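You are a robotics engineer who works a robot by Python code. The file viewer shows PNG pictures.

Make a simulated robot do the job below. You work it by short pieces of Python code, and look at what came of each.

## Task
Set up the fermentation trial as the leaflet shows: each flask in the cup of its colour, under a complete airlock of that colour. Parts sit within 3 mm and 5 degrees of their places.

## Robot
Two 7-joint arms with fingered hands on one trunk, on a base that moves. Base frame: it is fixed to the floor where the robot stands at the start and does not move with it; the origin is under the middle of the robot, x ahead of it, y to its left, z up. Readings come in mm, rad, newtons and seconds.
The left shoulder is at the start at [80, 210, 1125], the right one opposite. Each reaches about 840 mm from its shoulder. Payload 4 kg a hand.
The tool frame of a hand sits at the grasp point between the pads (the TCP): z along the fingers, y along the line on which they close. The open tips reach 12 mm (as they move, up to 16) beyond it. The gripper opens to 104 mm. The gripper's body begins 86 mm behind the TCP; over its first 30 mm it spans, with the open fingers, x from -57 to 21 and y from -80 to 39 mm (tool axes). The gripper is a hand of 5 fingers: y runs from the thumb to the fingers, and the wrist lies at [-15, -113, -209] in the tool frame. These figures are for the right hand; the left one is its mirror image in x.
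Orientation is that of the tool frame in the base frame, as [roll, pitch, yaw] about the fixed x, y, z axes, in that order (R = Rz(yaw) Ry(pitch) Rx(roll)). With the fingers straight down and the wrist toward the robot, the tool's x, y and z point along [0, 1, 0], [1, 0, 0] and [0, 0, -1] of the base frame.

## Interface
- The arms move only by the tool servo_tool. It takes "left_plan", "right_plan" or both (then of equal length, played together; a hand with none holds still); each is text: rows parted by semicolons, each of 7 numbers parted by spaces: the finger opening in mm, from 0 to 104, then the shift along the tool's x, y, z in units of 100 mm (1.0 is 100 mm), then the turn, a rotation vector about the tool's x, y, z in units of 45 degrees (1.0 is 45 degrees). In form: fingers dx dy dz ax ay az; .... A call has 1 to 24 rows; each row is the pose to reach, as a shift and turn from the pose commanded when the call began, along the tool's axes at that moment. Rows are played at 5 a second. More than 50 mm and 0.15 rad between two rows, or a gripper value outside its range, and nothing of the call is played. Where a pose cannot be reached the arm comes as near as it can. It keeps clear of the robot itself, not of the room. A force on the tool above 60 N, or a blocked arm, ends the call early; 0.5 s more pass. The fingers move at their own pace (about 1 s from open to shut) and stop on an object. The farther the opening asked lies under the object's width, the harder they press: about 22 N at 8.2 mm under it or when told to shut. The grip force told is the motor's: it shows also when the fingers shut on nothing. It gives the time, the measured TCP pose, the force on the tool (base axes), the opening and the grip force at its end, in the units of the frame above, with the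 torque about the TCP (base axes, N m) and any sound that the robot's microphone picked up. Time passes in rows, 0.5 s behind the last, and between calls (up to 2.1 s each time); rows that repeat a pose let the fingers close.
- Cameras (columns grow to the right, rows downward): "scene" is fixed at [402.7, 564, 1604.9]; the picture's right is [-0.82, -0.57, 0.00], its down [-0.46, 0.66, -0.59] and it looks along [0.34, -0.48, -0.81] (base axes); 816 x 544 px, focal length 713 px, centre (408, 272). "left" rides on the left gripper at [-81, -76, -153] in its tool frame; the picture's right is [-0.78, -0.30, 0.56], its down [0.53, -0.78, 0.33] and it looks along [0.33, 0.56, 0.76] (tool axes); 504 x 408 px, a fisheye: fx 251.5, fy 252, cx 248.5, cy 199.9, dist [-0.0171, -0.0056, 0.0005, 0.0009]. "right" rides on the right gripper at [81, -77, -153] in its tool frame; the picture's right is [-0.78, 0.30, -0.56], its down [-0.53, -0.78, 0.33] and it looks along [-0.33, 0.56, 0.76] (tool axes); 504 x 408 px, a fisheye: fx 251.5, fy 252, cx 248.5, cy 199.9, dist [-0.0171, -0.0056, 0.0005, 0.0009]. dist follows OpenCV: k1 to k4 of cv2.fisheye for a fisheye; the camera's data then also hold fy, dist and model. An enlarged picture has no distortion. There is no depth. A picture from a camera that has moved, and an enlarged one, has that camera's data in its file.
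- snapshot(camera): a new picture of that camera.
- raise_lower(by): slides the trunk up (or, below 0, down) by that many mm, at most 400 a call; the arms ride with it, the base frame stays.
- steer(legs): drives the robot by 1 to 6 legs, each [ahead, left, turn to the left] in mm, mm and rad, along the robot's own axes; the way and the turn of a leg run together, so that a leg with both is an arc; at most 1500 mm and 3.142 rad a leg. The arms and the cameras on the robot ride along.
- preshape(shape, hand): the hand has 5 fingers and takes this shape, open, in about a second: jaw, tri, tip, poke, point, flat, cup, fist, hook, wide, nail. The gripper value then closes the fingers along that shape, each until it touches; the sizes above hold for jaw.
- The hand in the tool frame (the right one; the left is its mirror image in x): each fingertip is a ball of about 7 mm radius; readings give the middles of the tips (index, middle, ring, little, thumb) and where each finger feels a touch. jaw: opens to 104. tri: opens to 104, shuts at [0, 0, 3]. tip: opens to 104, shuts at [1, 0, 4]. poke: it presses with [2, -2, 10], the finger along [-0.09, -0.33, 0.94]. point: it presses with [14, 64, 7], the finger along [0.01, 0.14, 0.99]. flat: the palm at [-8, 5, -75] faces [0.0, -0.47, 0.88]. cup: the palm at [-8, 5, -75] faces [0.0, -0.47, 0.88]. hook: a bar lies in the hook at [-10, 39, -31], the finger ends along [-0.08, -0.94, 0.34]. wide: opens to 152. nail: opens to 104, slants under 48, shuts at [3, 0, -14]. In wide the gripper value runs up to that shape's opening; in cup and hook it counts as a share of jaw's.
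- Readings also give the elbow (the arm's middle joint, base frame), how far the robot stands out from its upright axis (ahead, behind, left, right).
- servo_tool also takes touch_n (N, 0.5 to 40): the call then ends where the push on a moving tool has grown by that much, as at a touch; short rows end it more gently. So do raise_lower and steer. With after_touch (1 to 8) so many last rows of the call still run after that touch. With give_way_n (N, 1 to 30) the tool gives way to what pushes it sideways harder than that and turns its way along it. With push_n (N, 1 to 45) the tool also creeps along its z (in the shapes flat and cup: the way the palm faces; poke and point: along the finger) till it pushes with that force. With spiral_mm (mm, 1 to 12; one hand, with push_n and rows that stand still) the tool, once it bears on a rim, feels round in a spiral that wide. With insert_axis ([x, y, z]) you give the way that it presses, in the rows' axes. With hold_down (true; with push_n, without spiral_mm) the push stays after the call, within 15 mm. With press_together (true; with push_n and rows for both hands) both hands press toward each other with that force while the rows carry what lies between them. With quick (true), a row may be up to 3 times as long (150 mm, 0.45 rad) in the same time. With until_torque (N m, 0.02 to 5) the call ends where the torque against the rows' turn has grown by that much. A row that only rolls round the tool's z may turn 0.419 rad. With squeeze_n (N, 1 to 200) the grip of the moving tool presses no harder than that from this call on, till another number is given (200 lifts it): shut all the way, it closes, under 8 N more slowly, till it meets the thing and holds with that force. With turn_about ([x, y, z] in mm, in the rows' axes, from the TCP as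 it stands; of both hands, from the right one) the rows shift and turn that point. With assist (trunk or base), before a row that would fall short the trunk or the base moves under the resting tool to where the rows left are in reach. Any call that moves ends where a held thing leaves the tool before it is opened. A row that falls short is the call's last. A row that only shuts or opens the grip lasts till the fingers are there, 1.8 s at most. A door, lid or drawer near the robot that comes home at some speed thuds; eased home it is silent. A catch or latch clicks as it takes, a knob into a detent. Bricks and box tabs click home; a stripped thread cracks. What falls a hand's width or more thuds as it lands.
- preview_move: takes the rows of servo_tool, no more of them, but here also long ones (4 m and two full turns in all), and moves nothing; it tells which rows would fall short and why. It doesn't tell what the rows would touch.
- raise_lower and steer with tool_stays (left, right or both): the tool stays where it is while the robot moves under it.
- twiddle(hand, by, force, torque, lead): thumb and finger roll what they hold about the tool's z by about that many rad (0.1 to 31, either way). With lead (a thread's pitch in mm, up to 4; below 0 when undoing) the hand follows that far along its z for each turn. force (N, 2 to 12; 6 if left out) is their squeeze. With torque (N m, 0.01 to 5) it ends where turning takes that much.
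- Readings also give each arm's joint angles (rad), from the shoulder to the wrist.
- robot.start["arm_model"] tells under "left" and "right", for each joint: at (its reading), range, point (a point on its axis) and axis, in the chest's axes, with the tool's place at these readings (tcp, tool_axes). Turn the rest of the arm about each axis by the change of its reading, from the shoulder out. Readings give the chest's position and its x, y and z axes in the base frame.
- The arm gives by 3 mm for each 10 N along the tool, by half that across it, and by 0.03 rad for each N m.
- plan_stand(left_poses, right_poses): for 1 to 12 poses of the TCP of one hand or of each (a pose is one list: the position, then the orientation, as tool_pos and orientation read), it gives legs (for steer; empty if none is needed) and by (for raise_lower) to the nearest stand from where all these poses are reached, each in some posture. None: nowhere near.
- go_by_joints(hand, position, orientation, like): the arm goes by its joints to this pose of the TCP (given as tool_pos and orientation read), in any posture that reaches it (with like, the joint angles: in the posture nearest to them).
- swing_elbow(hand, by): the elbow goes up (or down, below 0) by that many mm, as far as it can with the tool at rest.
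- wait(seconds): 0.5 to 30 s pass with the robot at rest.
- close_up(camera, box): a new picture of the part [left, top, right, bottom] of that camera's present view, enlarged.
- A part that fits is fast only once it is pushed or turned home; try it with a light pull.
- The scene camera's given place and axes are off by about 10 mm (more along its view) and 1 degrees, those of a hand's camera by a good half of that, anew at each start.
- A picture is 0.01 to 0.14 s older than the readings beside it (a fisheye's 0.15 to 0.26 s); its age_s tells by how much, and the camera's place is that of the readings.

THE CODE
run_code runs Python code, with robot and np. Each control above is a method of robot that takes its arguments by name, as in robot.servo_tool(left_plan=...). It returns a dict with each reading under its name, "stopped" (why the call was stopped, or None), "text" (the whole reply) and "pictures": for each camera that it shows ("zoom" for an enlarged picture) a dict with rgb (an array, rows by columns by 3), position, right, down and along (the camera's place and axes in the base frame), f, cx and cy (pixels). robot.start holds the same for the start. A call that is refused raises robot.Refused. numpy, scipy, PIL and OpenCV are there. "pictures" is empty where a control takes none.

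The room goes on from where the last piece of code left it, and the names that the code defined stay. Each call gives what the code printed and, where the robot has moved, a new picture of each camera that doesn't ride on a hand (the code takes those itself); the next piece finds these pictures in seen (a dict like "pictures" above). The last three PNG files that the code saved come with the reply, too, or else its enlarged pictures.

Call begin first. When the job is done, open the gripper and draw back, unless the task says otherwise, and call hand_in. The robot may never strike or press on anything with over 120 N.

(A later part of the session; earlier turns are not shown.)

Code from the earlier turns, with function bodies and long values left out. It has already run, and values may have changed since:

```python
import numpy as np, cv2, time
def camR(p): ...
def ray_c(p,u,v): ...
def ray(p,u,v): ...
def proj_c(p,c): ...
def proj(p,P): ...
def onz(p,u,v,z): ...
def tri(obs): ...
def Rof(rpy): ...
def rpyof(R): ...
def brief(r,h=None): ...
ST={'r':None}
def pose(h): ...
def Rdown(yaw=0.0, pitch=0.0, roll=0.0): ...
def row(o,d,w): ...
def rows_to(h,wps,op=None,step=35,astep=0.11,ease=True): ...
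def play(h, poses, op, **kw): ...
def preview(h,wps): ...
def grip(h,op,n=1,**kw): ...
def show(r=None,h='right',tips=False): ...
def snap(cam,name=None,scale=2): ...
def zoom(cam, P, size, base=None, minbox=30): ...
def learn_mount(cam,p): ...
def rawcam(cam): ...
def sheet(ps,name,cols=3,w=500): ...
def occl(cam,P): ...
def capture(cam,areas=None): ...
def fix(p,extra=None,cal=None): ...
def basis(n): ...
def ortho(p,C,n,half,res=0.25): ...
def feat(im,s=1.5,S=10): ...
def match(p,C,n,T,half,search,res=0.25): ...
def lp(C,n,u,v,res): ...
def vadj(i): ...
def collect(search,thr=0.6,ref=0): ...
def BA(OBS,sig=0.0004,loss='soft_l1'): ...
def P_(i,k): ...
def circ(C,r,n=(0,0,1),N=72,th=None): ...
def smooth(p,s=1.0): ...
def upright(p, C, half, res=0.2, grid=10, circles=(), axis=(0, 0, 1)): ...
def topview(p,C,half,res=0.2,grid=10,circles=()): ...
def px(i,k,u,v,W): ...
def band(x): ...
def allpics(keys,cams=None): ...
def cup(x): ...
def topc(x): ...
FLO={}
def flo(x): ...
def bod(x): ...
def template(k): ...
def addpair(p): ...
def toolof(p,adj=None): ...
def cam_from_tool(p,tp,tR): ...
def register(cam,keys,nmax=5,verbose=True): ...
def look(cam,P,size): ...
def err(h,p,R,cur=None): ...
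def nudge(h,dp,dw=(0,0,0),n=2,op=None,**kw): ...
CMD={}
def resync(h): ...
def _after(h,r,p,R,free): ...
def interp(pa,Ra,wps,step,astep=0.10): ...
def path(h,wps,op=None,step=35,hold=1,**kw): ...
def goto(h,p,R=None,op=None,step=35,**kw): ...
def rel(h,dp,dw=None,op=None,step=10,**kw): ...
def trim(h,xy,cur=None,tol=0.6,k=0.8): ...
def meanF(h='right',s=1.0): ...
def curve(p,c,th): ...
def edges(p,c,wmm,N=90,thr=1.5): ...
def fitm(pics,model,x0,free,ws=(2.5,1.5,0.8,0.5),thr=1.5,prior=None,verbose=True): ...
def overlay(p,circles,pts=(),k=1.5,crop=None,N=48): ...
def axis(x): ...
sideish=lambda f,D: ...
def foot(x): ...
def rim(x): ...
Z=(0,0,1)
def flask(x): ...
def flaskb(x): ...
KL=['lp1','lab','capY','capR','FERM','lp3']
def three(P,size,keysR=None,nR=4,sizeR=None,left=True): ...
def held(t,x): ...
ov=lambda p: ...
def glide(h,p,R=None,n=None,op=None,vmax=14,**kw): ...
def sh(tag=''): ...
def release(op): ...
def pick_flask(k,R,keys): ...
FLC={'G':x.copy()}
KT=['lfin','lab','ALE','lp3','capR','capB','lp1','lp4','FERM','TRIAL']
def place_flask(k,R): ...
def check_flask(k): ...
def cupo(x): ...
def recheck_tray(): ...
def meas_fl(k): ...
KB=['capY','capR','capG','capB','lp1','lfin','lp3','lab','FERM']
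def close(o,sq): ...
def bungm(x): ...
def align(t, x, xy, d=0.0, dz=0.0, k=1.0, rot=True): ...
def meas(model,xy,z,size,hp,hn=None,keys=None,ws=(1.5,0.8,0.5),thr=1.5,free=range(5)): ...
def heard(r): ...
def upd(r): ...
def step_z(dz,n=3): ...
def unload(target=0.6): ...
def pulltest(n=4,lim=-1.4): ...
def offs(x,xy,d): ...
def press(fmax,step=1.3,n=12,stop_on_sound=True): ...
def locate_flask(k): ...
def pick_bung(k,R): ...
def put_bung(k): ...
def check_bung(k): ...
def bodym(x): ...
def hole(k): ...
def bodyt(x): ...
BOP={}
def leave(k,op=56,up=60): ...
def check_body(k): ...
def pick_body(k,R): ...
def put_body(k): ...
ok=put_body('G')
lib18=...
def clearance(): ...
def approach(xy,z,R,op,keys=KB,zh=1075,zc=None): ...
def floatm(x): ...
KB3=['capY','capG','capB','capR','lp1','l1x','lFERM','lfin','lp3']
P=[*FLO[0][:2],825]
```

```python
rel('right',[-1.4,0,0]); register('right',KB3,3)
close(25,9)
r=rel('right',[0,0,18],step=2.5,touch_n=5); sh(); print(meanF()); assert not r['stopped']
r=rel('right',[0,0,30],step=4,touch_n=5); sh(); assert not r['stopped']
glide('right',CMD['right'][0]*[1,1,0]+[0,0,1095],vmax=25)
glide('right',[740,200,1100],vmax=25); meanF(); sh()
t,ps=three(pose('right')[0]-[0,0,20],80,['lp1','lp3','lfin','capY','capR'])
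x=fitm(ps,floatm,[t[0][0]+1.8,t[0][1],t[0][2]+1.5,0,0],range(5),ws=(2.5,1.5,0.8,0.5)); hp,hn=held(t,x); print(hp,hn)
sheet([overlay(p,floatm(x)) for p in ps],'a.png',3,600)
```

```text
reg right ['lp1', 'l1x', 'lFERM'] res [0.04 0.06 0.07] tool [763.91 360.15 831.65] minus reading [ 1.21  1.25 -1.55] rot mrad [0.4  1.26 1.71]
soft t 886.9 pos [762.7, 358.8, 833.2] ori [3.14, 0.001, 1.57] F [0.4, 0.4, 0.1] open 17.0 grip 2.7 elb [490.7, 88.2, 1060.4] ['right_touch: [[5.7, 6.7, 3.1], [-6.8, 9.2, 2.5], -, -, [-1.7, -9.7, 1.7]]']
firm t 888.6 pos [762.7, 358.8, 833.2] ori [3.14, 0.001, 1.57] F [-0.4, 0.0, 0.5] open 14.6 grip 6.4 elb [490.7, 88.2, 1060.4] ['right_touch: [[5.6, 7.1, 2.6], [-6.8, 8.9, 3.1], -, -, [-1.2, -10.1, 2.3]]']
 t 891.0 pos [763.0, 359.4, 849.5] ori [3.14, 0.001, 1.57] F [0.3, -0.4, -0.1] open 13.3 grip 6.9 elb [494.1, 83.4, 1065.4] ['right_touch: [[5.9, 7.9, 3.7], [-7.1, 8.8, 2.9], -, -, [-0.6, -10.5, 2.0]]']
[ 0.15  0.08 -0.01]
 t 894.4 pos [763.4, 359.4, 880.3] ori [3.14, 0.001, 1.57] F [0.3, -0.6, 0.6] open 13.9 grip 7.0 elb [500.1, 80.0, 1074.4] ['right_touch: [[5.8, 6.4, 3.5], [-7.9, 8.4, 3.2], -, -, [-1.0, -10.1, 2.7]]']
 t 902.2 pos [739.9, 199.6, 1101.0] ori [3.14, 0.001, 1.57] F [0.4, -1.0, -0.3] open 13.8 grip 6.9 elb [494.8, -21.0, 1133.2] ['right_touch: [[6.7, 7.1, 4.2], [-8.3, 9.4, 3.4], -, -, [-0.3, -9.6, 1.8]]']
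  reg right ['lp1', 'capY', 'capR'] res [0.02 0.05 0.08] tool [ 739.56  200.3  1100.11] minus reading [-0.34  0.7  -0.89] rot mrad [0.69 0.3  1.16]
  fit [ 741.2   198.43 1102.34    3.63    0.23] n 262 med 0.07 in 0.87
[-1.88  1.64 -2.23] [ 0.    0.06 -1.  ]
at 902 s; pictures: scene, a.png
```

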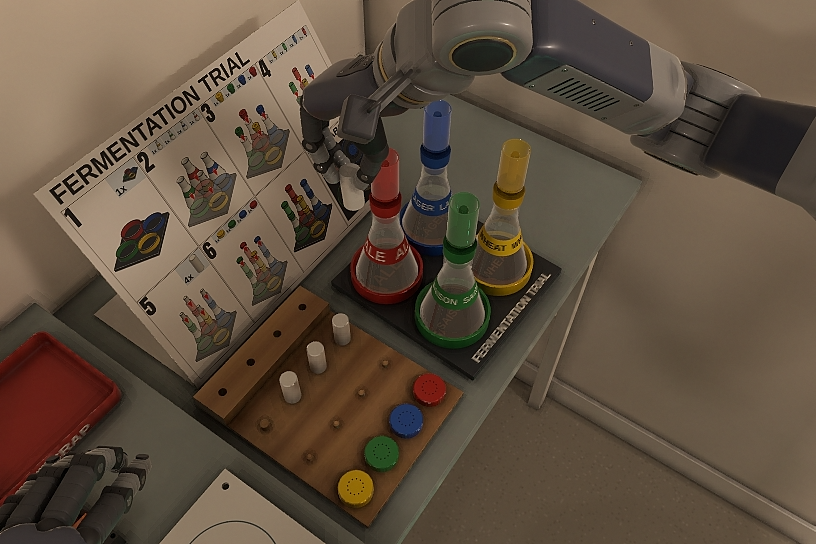

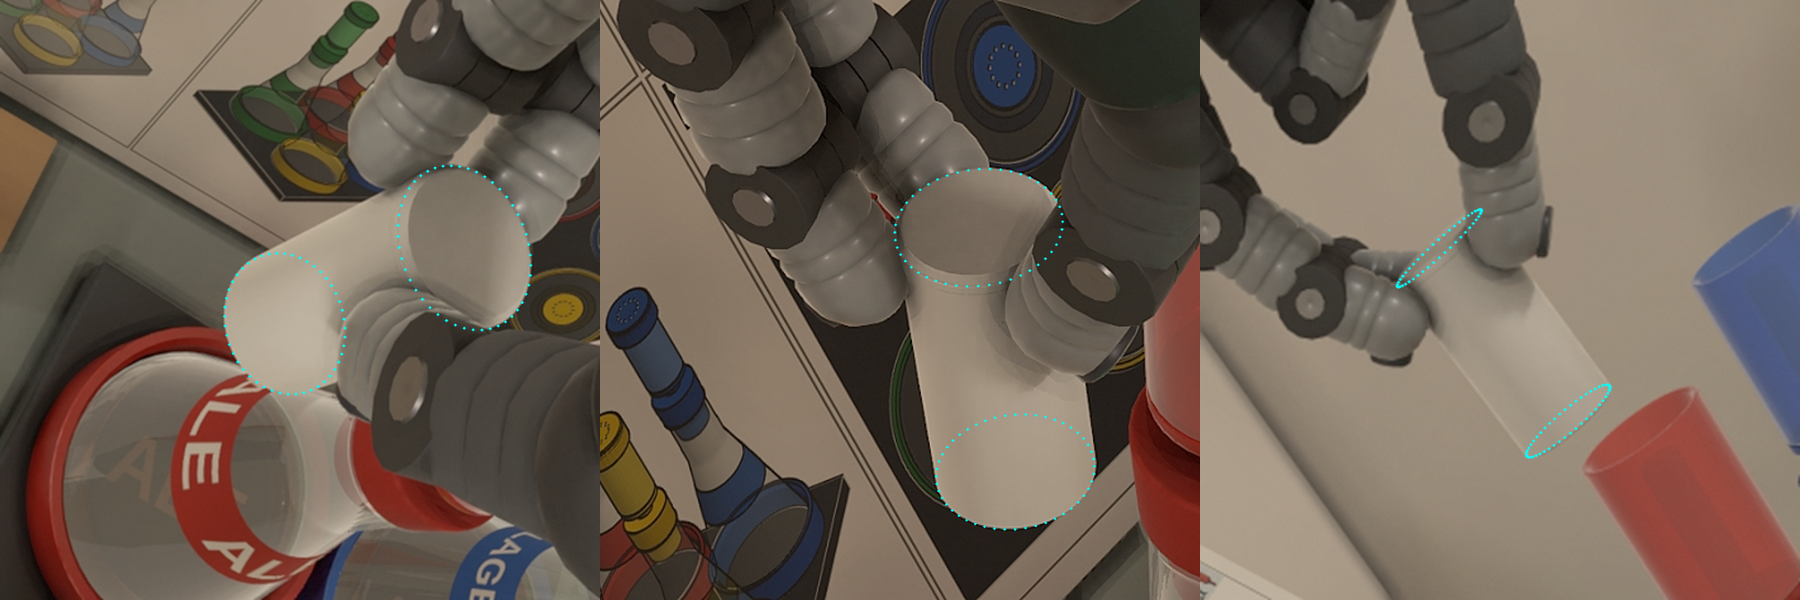

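```python
lib19=r'''
def lowtip(t): 
    T=np.array(ST['r']['right_fingertips'])[[0,1,4]]; return (t[0]+T@t[1].T)[:,2].min()
def rimfit(k):
    f=BOP[k][:2]; pb=[look(c,[*f,990],110) for c in ('right','scene','left')]
    xb=fitm(pb,bodyt,[*f,1019.75,0,0],range(2),ws=(1.5,0.8,0.5)); return xb
def put_float(k,hp,hn):
    f=BOP[k][:2]; R=Rdown(0)
    glide('right',[*f,1100],R,vmax=25); glide('right',[*(f-(R@hp)[:2]),1019.8+10+43.7+hp[2]],R); sh()
    t,ps,x=meas(floatm,f,1045,95,hp,hn,ws=(2.5,1.5,0.8,0.5)); hp,hn=held(t,x); print('held',hp,hn)
    put_float.ps=ps; put_float.x=x; assert fitm.q[2]>0.62
    xb=rimfit(k); assert np.linalg.norm(xb[:2]-f)<1.0; f=xb[:2]
    align(t,x,f,43,dz=-(x[2]-43.7-1019.8-3))
    for i in range(3):
        t,ps,x=meas(floatm,f,1040,95,hp,hn); hp,hn=held(t,x); e=offs(x,f,43); print('end off',e,'gap',x[2]-43.7-1019.8)
        if np.linalg.norm(e)<1.0 and np.hypot(x[3],x[4])<1.2: break
        if i<2: align(t,x,f,43,k=0.8,rot=np.hypot(x[3],x[4])>=1.2)
    put_float.ps=ps; put_float.x=x; assert np.linalg.norm(e)<1.5
    r=rel('right',[-0.6*e[0],-0.6*e[1],-(x[2]-43.7-1005)],step=1.5,touch_n=4); sh(); F=meanF(); print(F); assert not r['stopped'] and F[2]<1.2
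    t,ps,x=meas(floatm,f,1030,95,hp,hn); hp,hn=held(t,x); e=offs(x,f,25); print('off',e); put_float.ps=ps; put_float.x=x; assert np.hypot(x[3],x[4])<3
    r=rel('right',[-0.7*e[0],-0.7*e[1],-(lowtip(t)-1028.8)],step=1.3,touch_n=4); sh(); F=meanF(); print(F)
    t,ps,x=meas(floatm,f,1020,95,hp,hn); print('off',offs(x,f,25),'lowest tip',lowtip(t)); put_float.ps=ps; put_float.x=x
    return not r['stopped']
'''
open('lib19.py','w').write(lib19); exec(lib19)
ok=put_float('B',hp,hn)
sheet([overlay(p,floatm(put_float.x)) for p in put_float.ps],'a.png',3,600)
```

```text
t 907.7 pos [768.9, -2.9, 1071.6] ori [-3.141, 0.001, 1.572] F [0.1, 0.3, -0.6] open 13.7 grip 6.4 elb [409.7, -77.8, 1114.2] ['right_touch: [[6.0, 6.7, 4.5], [-8.2, 9.1, 3.2], -, -, [-2.9, -10.1, 1.9]]']
  reg right ['lfin', 'lab', 'lp3', 'capR'] res [0.02 0.16 0.19 0.03] tool [ 769.43   -2.93 1071.51] minus reading [ 0.53 -0.03 -0.29] rot mrad [0.93 0.36 1.05]
  fit [ 770.05   -4.44 1074.17    1.66    1.26] n 270 med 0.09 in 0.76
held [-1.51  0.62 -2.66] [ 0.02  0.03 -1.  ]
  fit [ 771.97   -5.97 1019.75    0.      0.  ] n 246 med 0.09 in 0.81
  reg right ['lfin', 'lab', 'lp3', 'capR'] res [0.04 0.11 0.14 0.01] tool [ 772.35   -4.77 1063.59] minus reading [ 0.95  0.13 -0.51] rot mrad [-0.25 -0.13  0.38]
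  fit [ 773.23   -6.25 1066.34    1.21    1.24] n 274 med 0.09 in 0.78
end off [ 0.35 -1.21] gap 2.841891732183967
  reg right ['lfin', 'lab', 'lp3', 'capR'] res [0.07 0.08 0.11 0.05] tool [ 771.99   -4.63 1063.79] minus reading [ 0.89 -0.43  0.09] rot mrad [ 0.29 -1.83 -0.84]
  fit [ 772.59   -6.11 1066.73   -0.53    0.21] n 269 med 0.11 in 0.74
end off [ 1.01 -0.3 ] gap 3.2317839263796486
  reg right ['lfin', 'lab', 'lp3', 'capR'] res [0.01 0.06 0.14 0.08] tool [ 770.56   -5.06 1063.4 ] minus reading [ 0.16  0.44 -1.1 ] rot mrad [ 1.16 -1.05 -0.95]
  fit [ 771.22   -6.57 1066.18   -0.46    0.09] n 271 med 0.08 in 0.78
end off [-0.41 -0.67] gap 2.677036399807548
 t 915.7 pos [771.4, -5.2, 1045.9] ori [3.092, -0.04, 1.573] F [-0.4, 0.4, -0.6] open 15.2 grip 7.2 elb [391.6, -71.1, 1091.3] ['right_touch: [[5.3, 6.2, 3.0], [-8.1, 9.4, 3.0], -, -, [-0.9, -9.6, 2.3]]']
[ 0.05 -0.13  0.02]
  reg right ['lfin', 'lab', 'lp3', 'lp1'] res [0.01 0.04 0.07 0.04] tool [ 770.8    -4.69 1046.09] minus reading [-0.6   0.51  0.09] rot mrad [ 0.85 -1.86 -0.3 ]
  fit [ 770.88   -5.65 1049.7    -0.96    0.45] n 206 med 0.13 in 0.73
off [-0.67  0.12]
 t 920.2 pos [772.3, -4.4, 1033.4] ori [3.092, -0.04, 1.573] F [0.0, -0.6, -0.3] open 15.1 grip 7.4 elb [386.4, -68.4, 1082.7] ['right_touch: [[5.9, 6.8, 2.8], [-7.6, 9.0, 3.9], -, -, [-0.7, -10.5, 2.1]]']
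[-0.07  0.32 -0.18]
  reg right ['lfin', 'lab', 'lp3', 'lp1'] res [0.09 0.03 0.12 0.06] tool [ 771.4    -4.34 1032.01] minus reading [-0.8   0.06 -1.29] rot mrad [ 0.37 -0.77 -0.34]
  fit [ 772.1    -5.93 1034.59   -0.51    0.25] n 213 med 0.11 in 0.73
off [ 0.35 -0.07] lowest tip 1028.933513205292
at 922 s; pictures: scene, a.png
```

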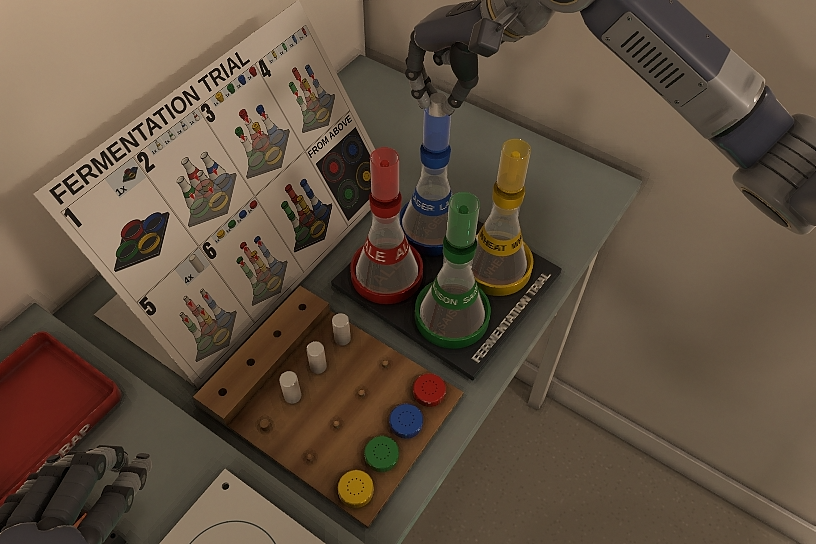

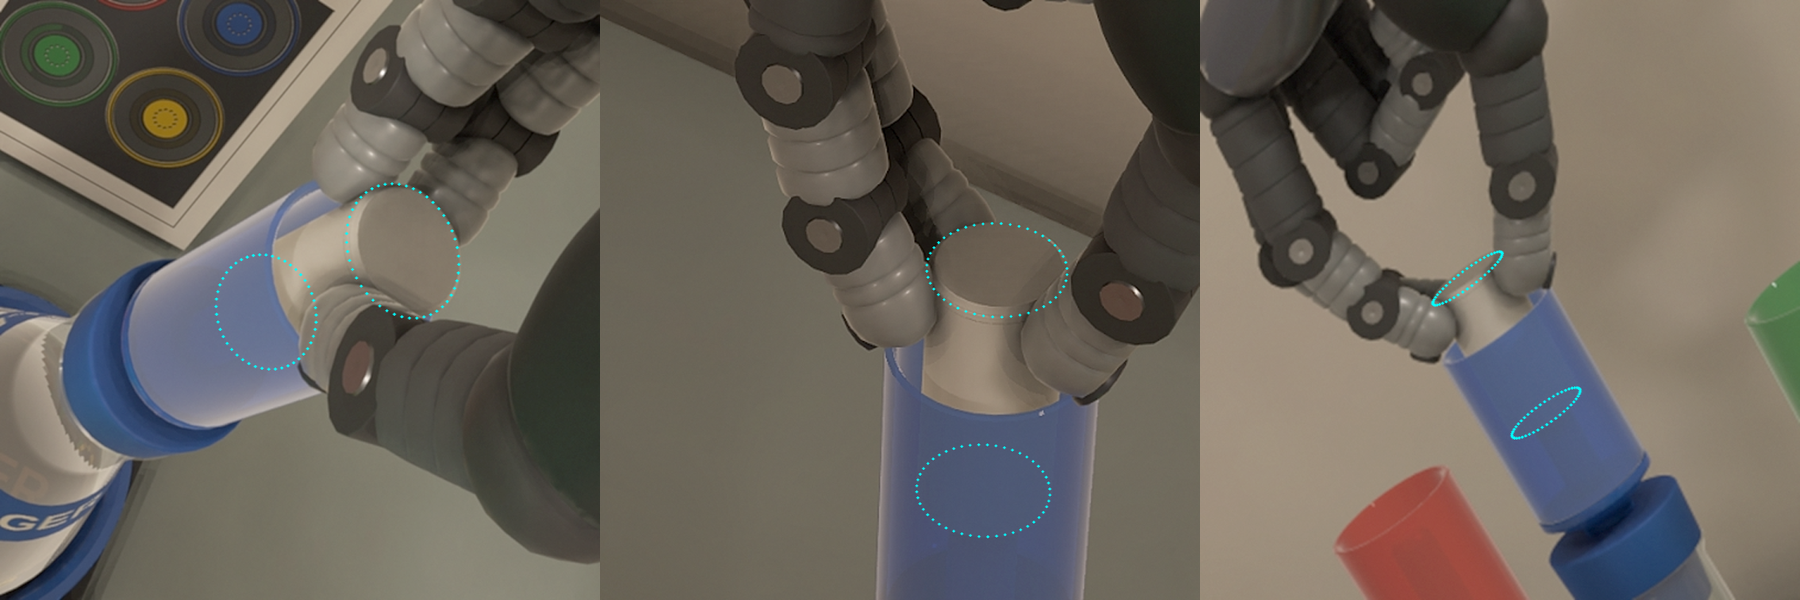

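```python
lib20=r'''
FLP={}
def drop_float(k):
    rel('right',[0,0,1.0]); grip('right',21); grip('right',28); sh(); 
    rel('right',[0,0,8],step=4); glide('right',CMD['right'][0]+[0,0,35],Rdown(0),op=40); sh()
def ftop(x): return [(x[:3],9.4,axis(x),'all')]
def check_float(k):
    f=BOP[k][:2]
    glide('right',[f[0]+45,f[1]-45,1085],Rdown(0)); meanF(s=0.5)
    t,ps=three([*f,1010],60,KT)
    xb=fitm(ps,lambda x:bodyt(x)[:1],[*f,1019.75,0,0],range(2),ws=(1.5,0.8,0.5)); BOP[k][:2]=xb[:2]
    return t,ps,xb
'''
open('lib20.py','w').write(lib20); exec(lib20)
drop_float('B')
t,ps,xb=check_float('B')
sheet(ps+[topview(ps[0],[*xb[:2],1013],20,0.07,5),topview(ps[1],[*xb[:2],1013],20,0.07,5),upright(ps[2],[*xb[:2],1005],20,0.07,5)],'a.png',3,570)
```

```text
t 924.5 pos [770.7, -4.8, 1033.3] ori [3.092, -0.04, 1.573] F [-0.2, -0.2, -0.4] open 26.8 grip 0.1 elb [388.8, -66.6, 1081.2] []
 t 927.1 pos [770.9, -4.0, 1076.3] ori [3.138, -0.001, 1.571] F [0.4, -0.5, -1.2] open 37.7 grip 0.0 elb [409.0, -84.4, 1122.0] []
  reg right ['lfin', 'lab', 'lp3', 'lp1'] res [0.11 0.07 0.1  0.06] tool [ 818.22  -51.17 1085.04] minus reading [-0.58  0.03 -0.36] rot mrad [0.51 0.39 1.26]
  fit [ 771.93   -5.95 1019.75    0.      0.  ] n 143 med 0.09 in 0.91
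at 930 s; pictures: scene, a.png
```

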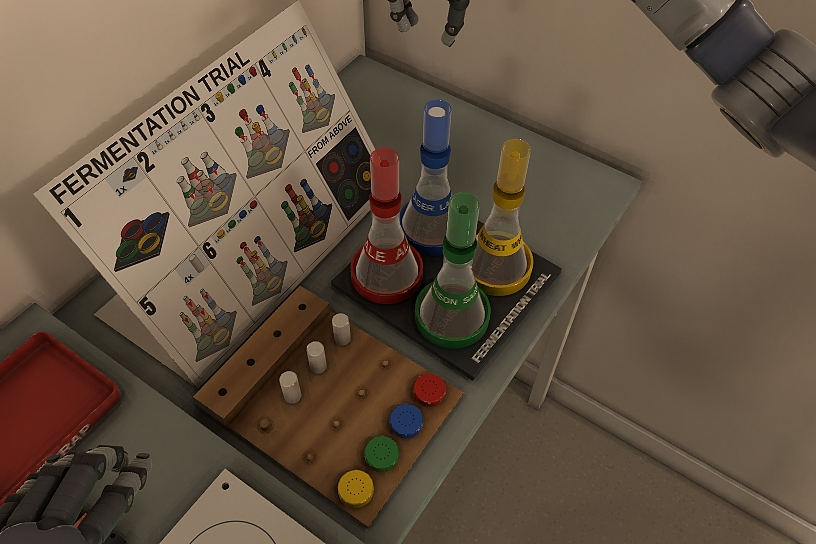

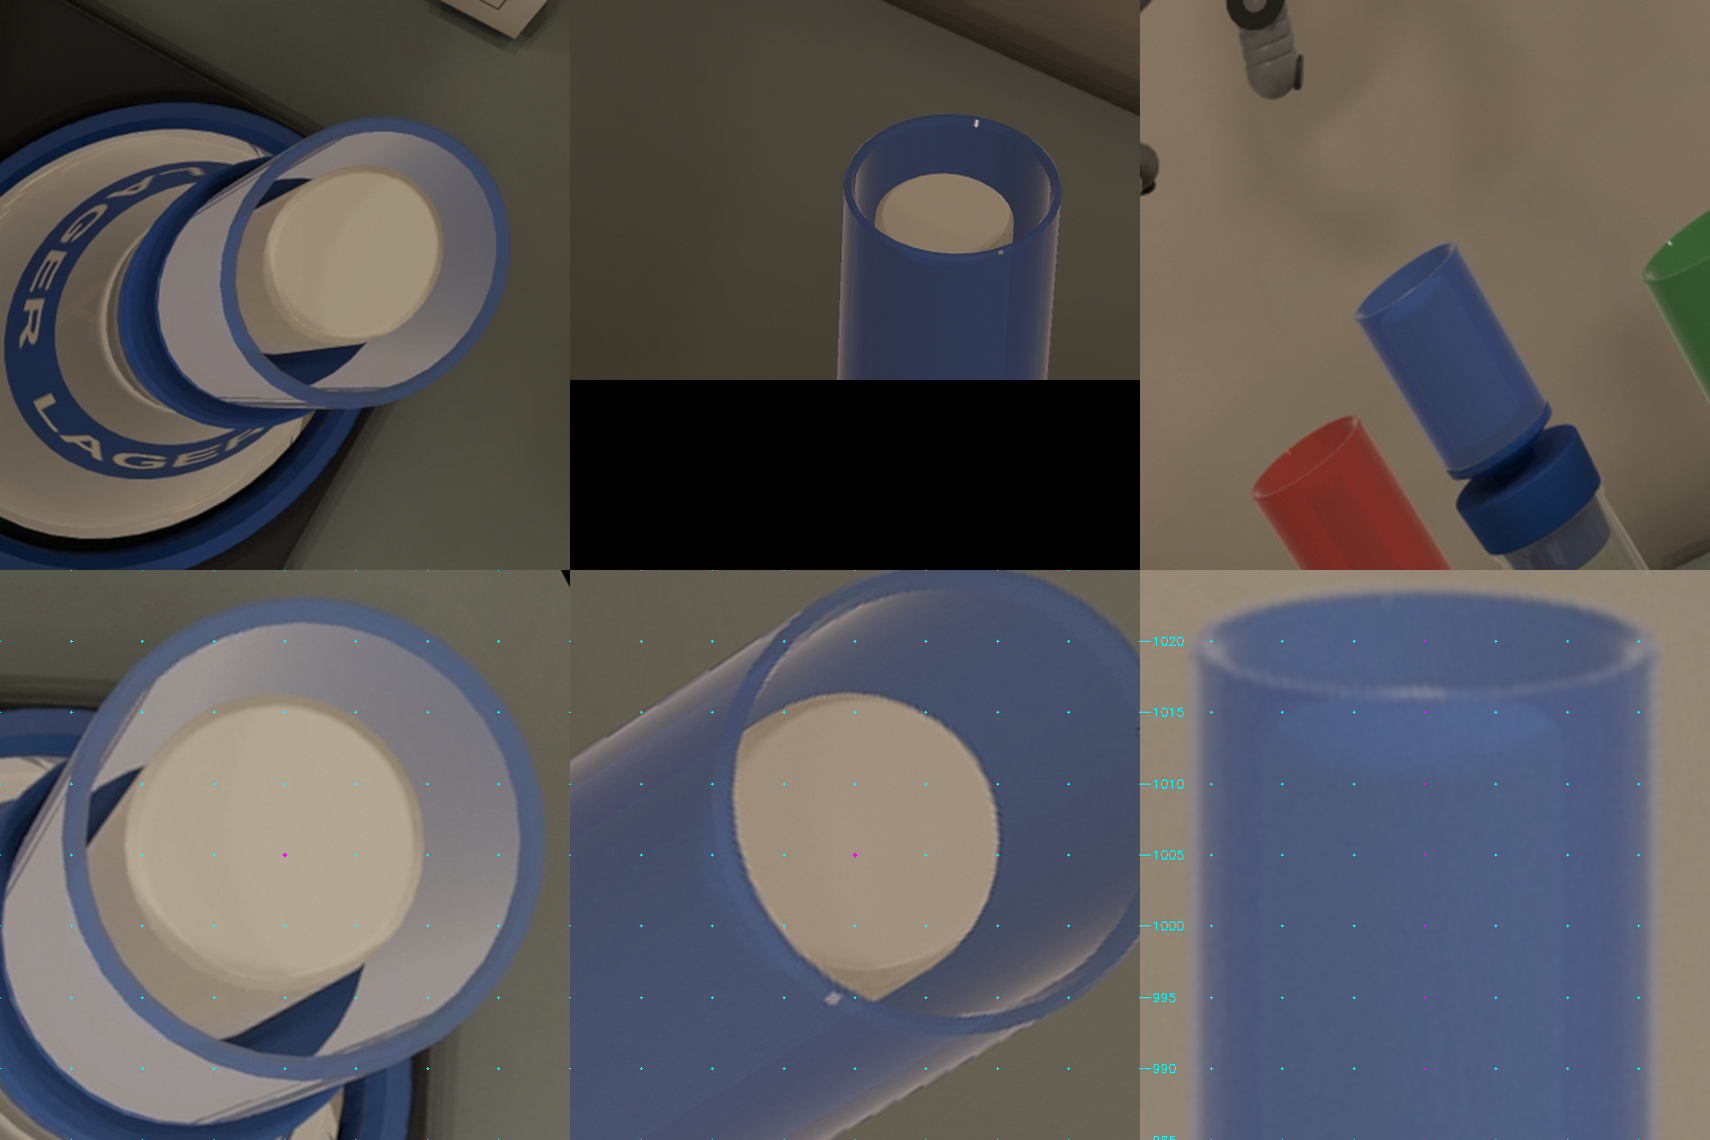

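```python
def fit_float(k,ps,xb):
    x=fitm(ps[:2],lambda x:floatm(x)[:1],[*xb[:2],1013.3,0,0],range(3),ws=(2,1.2,0.8,0.5),thr=3); FLP[k]=x; print(k,'float off axis',x[:2]-xb[:2],'top',x[2])
    return [overlay(p,floatm(x)+bodyt(xb)[:1]) for p in ps]
ims=fit_float('B',ps,xb)
def pick_float(i,yaw):
    R=Rdown(yaw); xy=FLO[i][:2]-(R@np.array([-0.8,1.2,0]))[:2]
    t=approach(xy,832.0,R,38,KB3,zc=862)
    close(25,9)
    r=rel('right',[0,0,18],step=2.5,touch_n=5); assert not r['stopped']
    r=rel('right',[0,0,30],step=4,touch_n=5); sh(); assert not r['stopped'] and ST['r']['right_opening']>9
    glide('right',CMD['right'][0]*[1,1,0]+[0,0,1100],vmax=25)
pick_float(1,0)
ok=put_float('Y',np.array([-1.5,1.0,-2.4]),np.array([0.01,0.03,-1]))
sheet(ims+[overlay(p,floatm(put_float.x)) for p in put_float.ps],'a.png',3,600)
```

```text
fit [ 772.04   -4.33 1014.21    0.      0.  ] n 95 med 0.05 in 0.83
B float off axis [0.11 1.62] top 1014.2146062675491
  z 930 forearm clearance 73 [489.6, 48.8, 1076.7]
  z 880 forearm clearance 62 [478.1, 50.6, 1062.3]
  z 862 forearm clearance 58 [473.6, 53.1, 1054.2]
  reg right ['capY', 'capG', 'lp1'] res [0.05 0.07 0.03] tool [764.33 311.35 862.  ] minus reading [-1.27  0.85  0.1 ] rot mrad [-0.26 -0.37  0.45]
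  reg right ['capY', 'lp1', 'l1x'] res [0.02 0.12 0.08] tool [764.6  311.76 831.77] minus reading [ 0.1   1.06 -0.33] rot mrad [ 0.32 -1.55  0.02]
  err [ 0.73  0.73 -0.23]
  reg right ['capY', 'lp1', 'l1x'] res [0.03 0.06 0.07] tool [764.54 311.46 831.43] minus reading [ 0.54  1.76 -0.27] rot mrad [ 0.25  0.34 -0.63]
  err [ 0.66  0.43 -0.57]
  reg right ['capY', 'lp1', 'l1x'] res [0.05 0.04 0.02] tool [764.01 310.93 832.05] minus reading [ 1.31  1.63 -0.85] rot mrad [ 1.14 -0.65 -0.74]
  err [ 0.13 -0.11  0.05]
  forearm clearance 61
 t 943.7 pos [762.7, 309.3, 832.9] ori [-3.141, 0.004, 1.571] F [0.0, 0.1, -0.5] open 37.4 grip 0.0 elb [462.9, 59.1, 1049.4] []
soft t 945.8 pos [762.7, 309.4, 832.8] ori [-3.141, 0.004, 1.571] F [0.3, 0.3, -0.4] open 16.1 grip 3.3 elb [464.6, 58.5, 1049.6] ['right_touch: [[5.4, 7.9, 3.1], [-6.4, 8.2, 3.0], -, -, [-1.1, -10.2, 2.2]]']
firm t 947.5 pos [762.6, 309.4, 832.8] ori [-3.141, 0.004, 1.571] F [-0.8, 0.7, -0.3] open 13.6 grip 6.7 elb [464.6, 58.5, 1049.6] ['right_touch: [[6.1, 7.3, 3.0], [-6.8, 8.5, 3.1], -, -, [-0.6, -9.5, 2.2]]']
 t 952.3 pos [763.7, 309.2, 880.8] ori [3.14, 0.002, 1.571] F [-0.7, -0.4, -0.6] open 12.7 grip 5.9 elb [471.2, 48.8, 1059.8] ['right_touch: [[5.3, 7.7, 3.1], [-7.2, 9.8, 3.2], -, -, [-2.2, -10.1, 1.7]]']
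 t 963.2 pos [658.6, 0.6, 1070.2] ori [-3.141, 0.002, 1.571] F [0.5, -0.1, -0.8] open 13.2 grip 6.1 elb [338.5, -70.9, 1073.8] ['right_touch: [[6.5, 5.5, 3.3], [-6.7, 8.2, 3.6], -, -, [-1.8, -10.6, 1.4]]']
  reg right ['lab', 'lp3', 'capR', 'capB'] res [0.11 0.12 0.05 0.02] tool [ 659.87    1.07 1070.15] minus reading [ 1.27  0.37 -0.05] rot mrad [ 0.23 -0.83 -0.68]
  fit [ 659.78   -0.64 1072.11   -0.55   -1.1 ] n 252 med 0.07 in 0.84
held [-1.71 -0.09 -1.95] [-0.02 -0.01 -1.  ]
  fit [ 661.43   -1.06 1019.75    0.      0.  ] n 244 med 0.10 in 0.81
  reg right ['lab', 'lp3', 'capR', 'capB'] res [0.12 0.08 0.06 0.05] tool [ 661.46    0.88 1064.67] minus reading [ 1.06 -0.02 -1.73] rot mrad [ 1.06 -0.53  0.6 ]
  fit [ 661.44   -0.82 1066.69   -0.05   -0.13] n 257 med 0.09 in 0.83
end off [0.06 0.34] gap 3.1893905957790594
 t 968.7 pos [660.7, -0.3, 1047.3] ori [-3.133, 0.018, 1.569] F [0.4, -0.2, 0.0] open 13.3 grip 6.8 elb [328.2, -63.7, 1058.6] ['right_touch: [[4.8, 6.7, 2.5], [-7.1, 7.8, 2.9], -, -, [-1.2, -10.3, 1.6]]']
[0.06 0.11 0.07]
  reg right ['lab', 'lp3', 'capR', 'capB'] res [0.15 0.07 0.03 0.03] tool [ 661.14    0.26 1046.91] minus reading [ 0.34  0.56 -0.49] rot mrad [ 1.43 -0.82  0.54]
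  fit [ 660.56   -1.02 1049.44   -0.86   -0.23] n 223 med 0.14 in 0.73
off [-0.49  0.14]
 t 973.2 pos [662.0, -0.0, 1032.9] ori [-3.133, 0.018, 1.569] F [-1.1, -1.1, 0.5] open 13.4 grip 6.2 elb [322.6, -55.0, 1048.3] ['right_touch: [[6.3, 6.0, 3.4], [-6.6, 7.7, 2.8], -, -, [-0.6, -11.1, 1.6]]']
[-0.22  0.22 -0.12]
  reg right ['lab', 'lp3', 'capR', 'capB'] res [0.1  0.07 0.   0.01] tool [ 662.07    0.08 1032.82] minus reading [ 0.07 -0.02 -0.08] rot mrad [0.8  0.09 0.79]
  fit [ 661.95   -1.94 1034.69   -0.49   -1.86] n 213 med 0.11 in 0.76
off [ 0.74 -0.06] lowest tip 1028.6598421722952
at 975 s; pictures: scene, a.png
```

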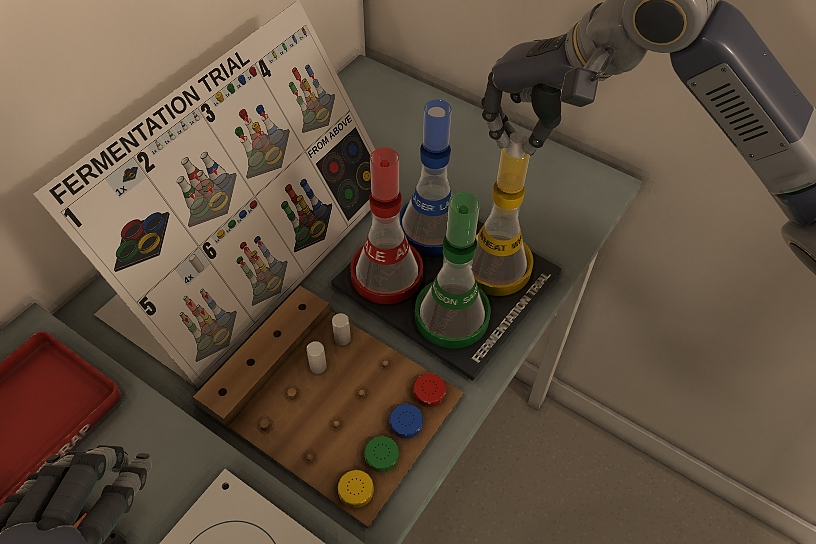

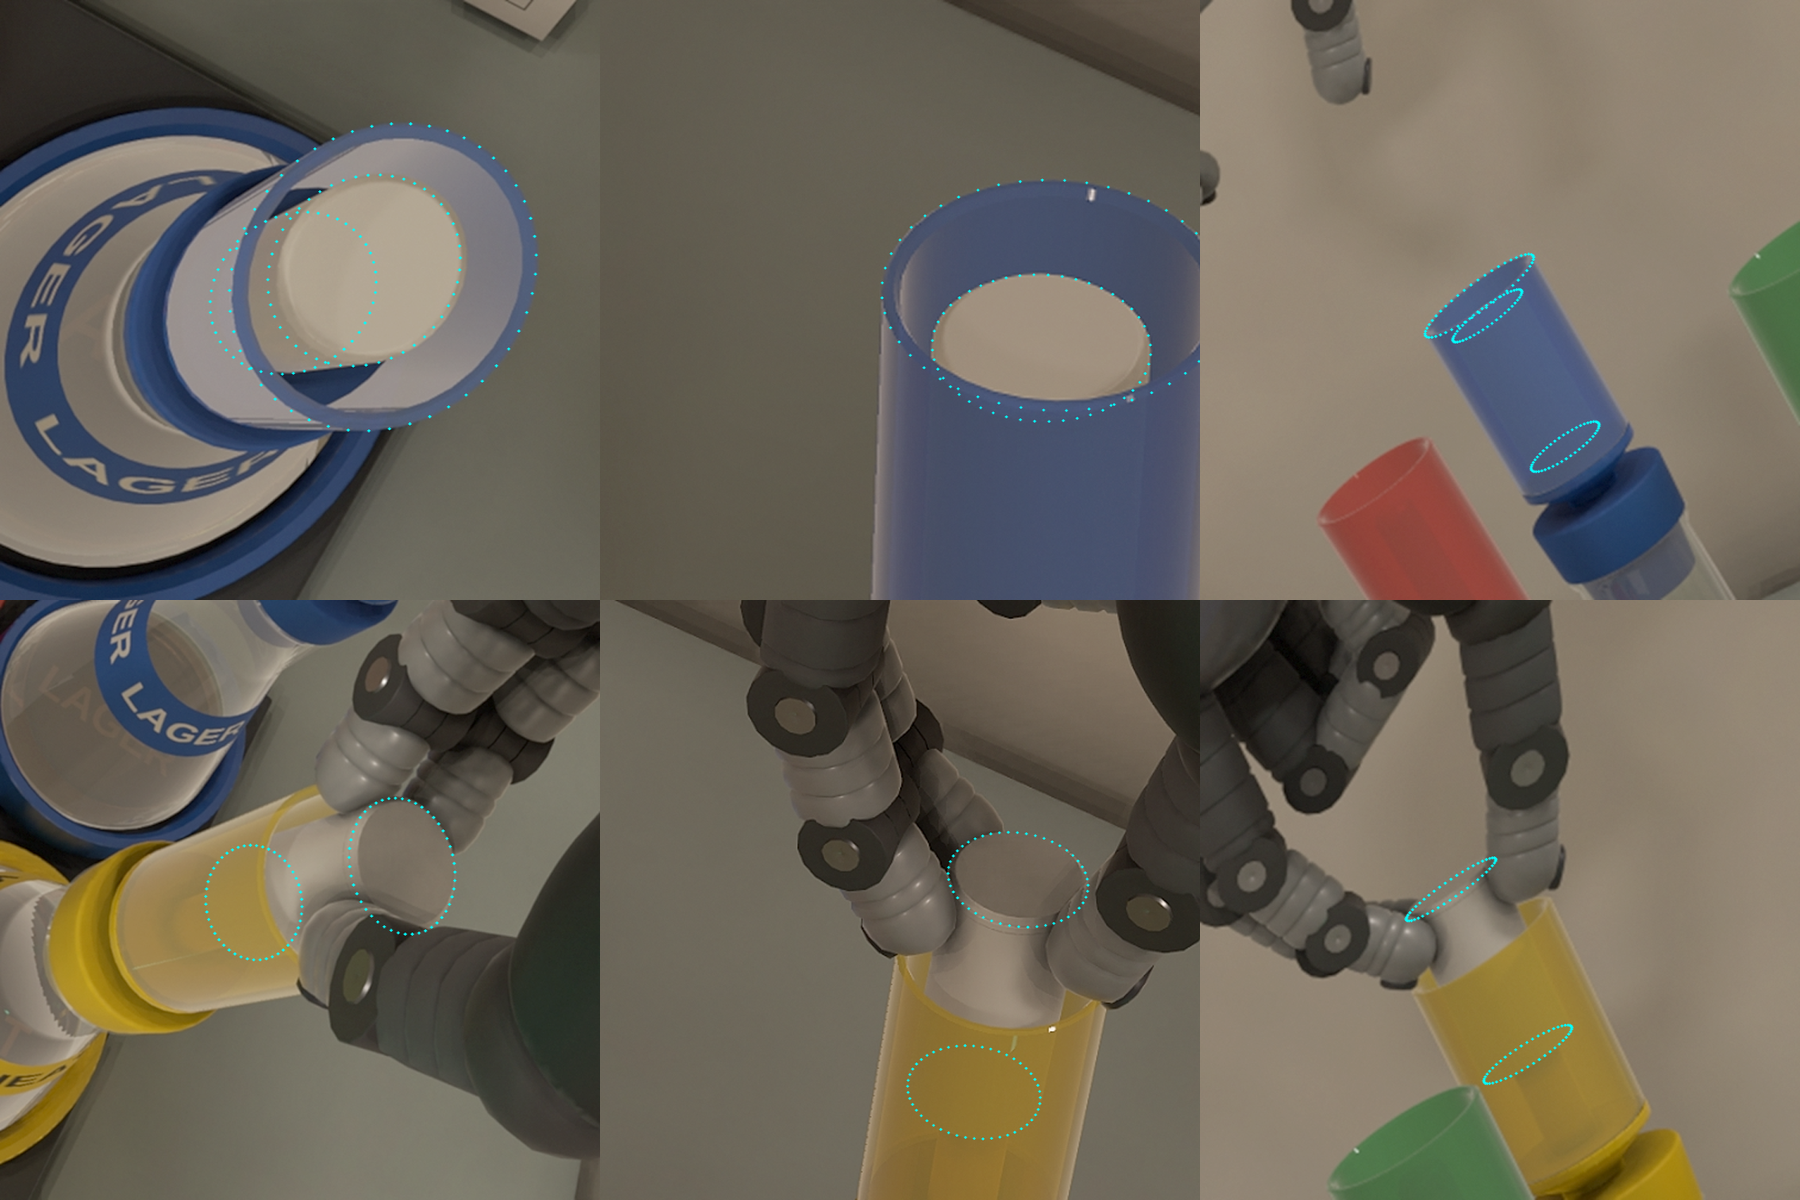

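```python
def fit_float(k,ps,xb):
    m=lambda x:[(np.array(x[:3]),10.47,Z,lambda f,D:f<0.1,(-0.2,-1,-0.5) if k=='R' else ((-1,-0.6,0) if k=='B' else ((-1,0,-1) if k=='G' else (0,-0.3,-1))))]
    x=fitm(ps[:2],m,[*xb[:2],1013.2],range(3),ws=(2,1.2,0.8,0.5),thr=2); FLP[k]=x; print(k,'float off axis',x[:2]-xb[:2],'top',x[2])
    return [topview(ps[0],[*xb[:2],1013.2],20,0.07,5),topview(ps[1],[*xb[:2],1013.2],20,0.07,5),upright(ps[2],[*xb[:2],995],35,0.1225,5)]
drop_float('Y'); t,ps,xb=check_float('Y'); ims=fit_float('Y',ps,xb); sheet(ims,'a.png',3,570)
pick_float(2,-12)
ok=put_float('R',np.array([-1.5,0.7,-2.2]),np.array([0.0,0.02,-1]))
sheet(ims+[overlay(p,floatm(put_float.x)) for p in put_float.ps],'a.png',3,570)
```

```text
t 977.3 pos [661.8, 0.2, 1033.3] ori [-3.133, 0.018, 1.569] F [0.0, 0.1, -1.3] open 25.6 grip 0.0 elb [322.6, -55.0, 1048.3] []
 t 979.7 pos [661.2, -0.6, 1077.6] ori [3.139, -0.001, 1.572] F [0.1, -0.1, -0.2] open 38.3 grip 0.1 elb [340.6, -73.5, 1075.3] []
  reg right ['lfin', 'lab', 'lp3', 'capR'] res [0.05 0.03 0.13 0.02] tool [ 706.23  -46.09 1083.81] minus reading [-0.37  0.31 -1.09] rot mrad [ 0.85  1.44 -0.18]
  fit [ 661.27   -1.05 1019.75    0.      0.  ] n 143 med 0.12 in 0.89
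  fit [ 660.9     0.34 1014.19] n 81 med 0.03 in 0.85
Y float off axis [-0.37  1.39] top 1014.1932000946658
  z 930 forearm clearance 69 [476.6, 36.1, 1068.9]
  z 880 forearm clearance 56 [458.4, 37.9, 1052.3]
  z 862 forearm clearance 51 [457.8, 39.8, 1049.2]
  reg right ['capY', 'capG', 'lp3'] res [0.05 0.07 0.05] tool [764.39 262.19 862.  ] minus reading [-1.31  0.89  1.4 ] rot mrad [-0.63 -1.6  -1.2 ]
  reg right ['capY', 'lp3'] res [0.04 0.03] tool [764.57 261.42 831.92] minus reading [ 0.67  0.82 -1.08] rot mrad [-0.24 -0.85 -1.38]
  err [ 0.18  0.2  -0.08]
  forearm clearance 52
 t 995.4 pos [763.9, 260.6, 833.0] ori [-3.137, -0.002, 1.358] F [0.6, 0.7, 0.0] open 37.6 grip 0.0 elb [445.4, 45.4, 1040.2] []
soft t 997.4 pos [764.0, 260.5, 833.3] ori [-3.139, -0.002, 1.358] F [0.0, 0.1, -0.4] open 11.9 grip 2.7 elb [445.4, 45.4, 1040.2] ['right_touch: [[4.6, 6.5, 2.6], [-7.4, 9.0, 3.1], -, -, [-0.7, -10.3, 2.1]]']
firm t 999.1 pos [763.9, 260.5, 833.2] ori [-3.139, -0.002, 1.358] F [-0.1, 1.0, 0.4] open 9.5 grip 9.4 elb [445.4, 45.4, 1040.2] ['right_touch: [[6.8, 7.5, 4.6], [-7.0, 9.7, 4.2], -, -, [-0.6, -9.4, 3.9]]']
 t 1003.9 pos [764.2, 259.7, 878.8] ori [-3.14, 0.0, 1.365] F [0.5, -0.5, 0.5] open 9.3 grip 8.8 elb [460.2, 39.2, 1053.2] ['right_touch: [[6.2, 7.2, 3.3], [-7.1, 8.8, 3.8], -, -, [-0.7, -9.3, 3.7]]']
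 t 1012.8 pos [775.5, 99.7, 1071.8] ori [-3.139, 0.0, 1.574] F [0.4, 0.9, -0.8] open 11.9 grip 8.8 elb [451.6, -46.4, 1108.7] ['right_touch: [[6.4, 6.7, 3.3], [-7.8, 9.1, 4.2], -, -, [-0.6, -9.3, 3.2]]']
  reg right ['lfin', 'lp3', 'capR', 'capB'] res [0.06 0.07 0.02 0.02] tool [ 774.68  100.04 1071.52] minus reading [-0.72  0.14 -0.58] rot mrad [ 0.97 -0.71 -0.3 ]
  fit [ 775.58   97.94 1074.17    1.12   -3.34] n 241 med 0.09 in 0.73
held [-2.1   0.89 -2.66] [-0.06  0.02 -1.  ]
  fit [ 775.51   97.42 1019.75    0.      0.  ] n 245 med 0.08 in 0.81
  reg right ['lfin', 'lp3', 'capR', 'capB'] res [0.07 0.1  0.09 0.06] tool [ 774.55   98.36 1063.88] minus reading [-0.35  1.16 -0.12] rot mrad [ 1.81 -1.01 -1.02]
  fit [ 775.72   96.4  1066.2     0.54    1.49] n 265 med 0.08 in 0.82
end off [-0.19 -2.13] gap 2.7038958800922046
  reg right ['lfin', 'lp3', 'capR', 'capB'] res [0.09 0.07 0.03 0.04] tool [ 774.19   99.77 1064.28] minus reading [ 0.19 -0.13  0.08] rot mrad [1.   0.83 1.95]
  fit [ 775.49   97.72 1066.68    0.22    0.74] n 262 med 0.12 in 0.82
end off [-0.18 -0.25] gap 3.1843264180129154
 t 1019.5 pos [774.1, 98.7, 1045.8] ori [3.109, 0.038, 1.57] F [0.0, -0.5, -0.6] open 10.7 grip 9.2 elb [435.1, -46.9, 1094.5] ['right_touch: [[6.4, 6.2, 2.9], [-7.3, 9.1, 4.0], -, -, [-0.7, -10.2, 2.6]]']
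[ 0.05  0.03 -0.03]
  reg right ['lfin', 'lp3', 'capR', 'capB'] res [0.06 0.07 0.12 0.16] tool [ 774.15   99.33 1046.11] minus reading [0.05 0.63 0.11] rot mrad [1.72 1.8  2.03]
  fit [ 774.88   96.84 1048.35   -2.08   -1.11] n 206 med 0.08 in 0.71
off [ 0.28 -0.09]
 t 1024.0 pos [773.4, 98.0, 1031.7] ori [3.109, 0.038, 1.57] F [0.9, 0.2, -0.1] open 10.7 grip 9.4 elb [433.3, -41.5, 1085.6] ['right_touch: [[6.0, 5.7, 3.4], [-7.9, 9.4, 5.3], -, -, [-1.5, -8.9, 2.9]]']
[0.07 0.15 0.1 ]
  reg right ['lfin', 'lp3', 'capR', 'capB'] res [0.08 0.08 0.11 0.11] tool [ 773.87   99.44 1032.31] minus reading [0.47 1.44 0.51] rot mrad [2.03 0.38 2.24]
  fit [ 774.6    97.19 1034.8    -2.27   -1.09] n 218 med 0.13 in 0.70
off [0.08 0.25] lowest tip 1028.6364095350793
at 1026 s; pictures: scene, a.png
```

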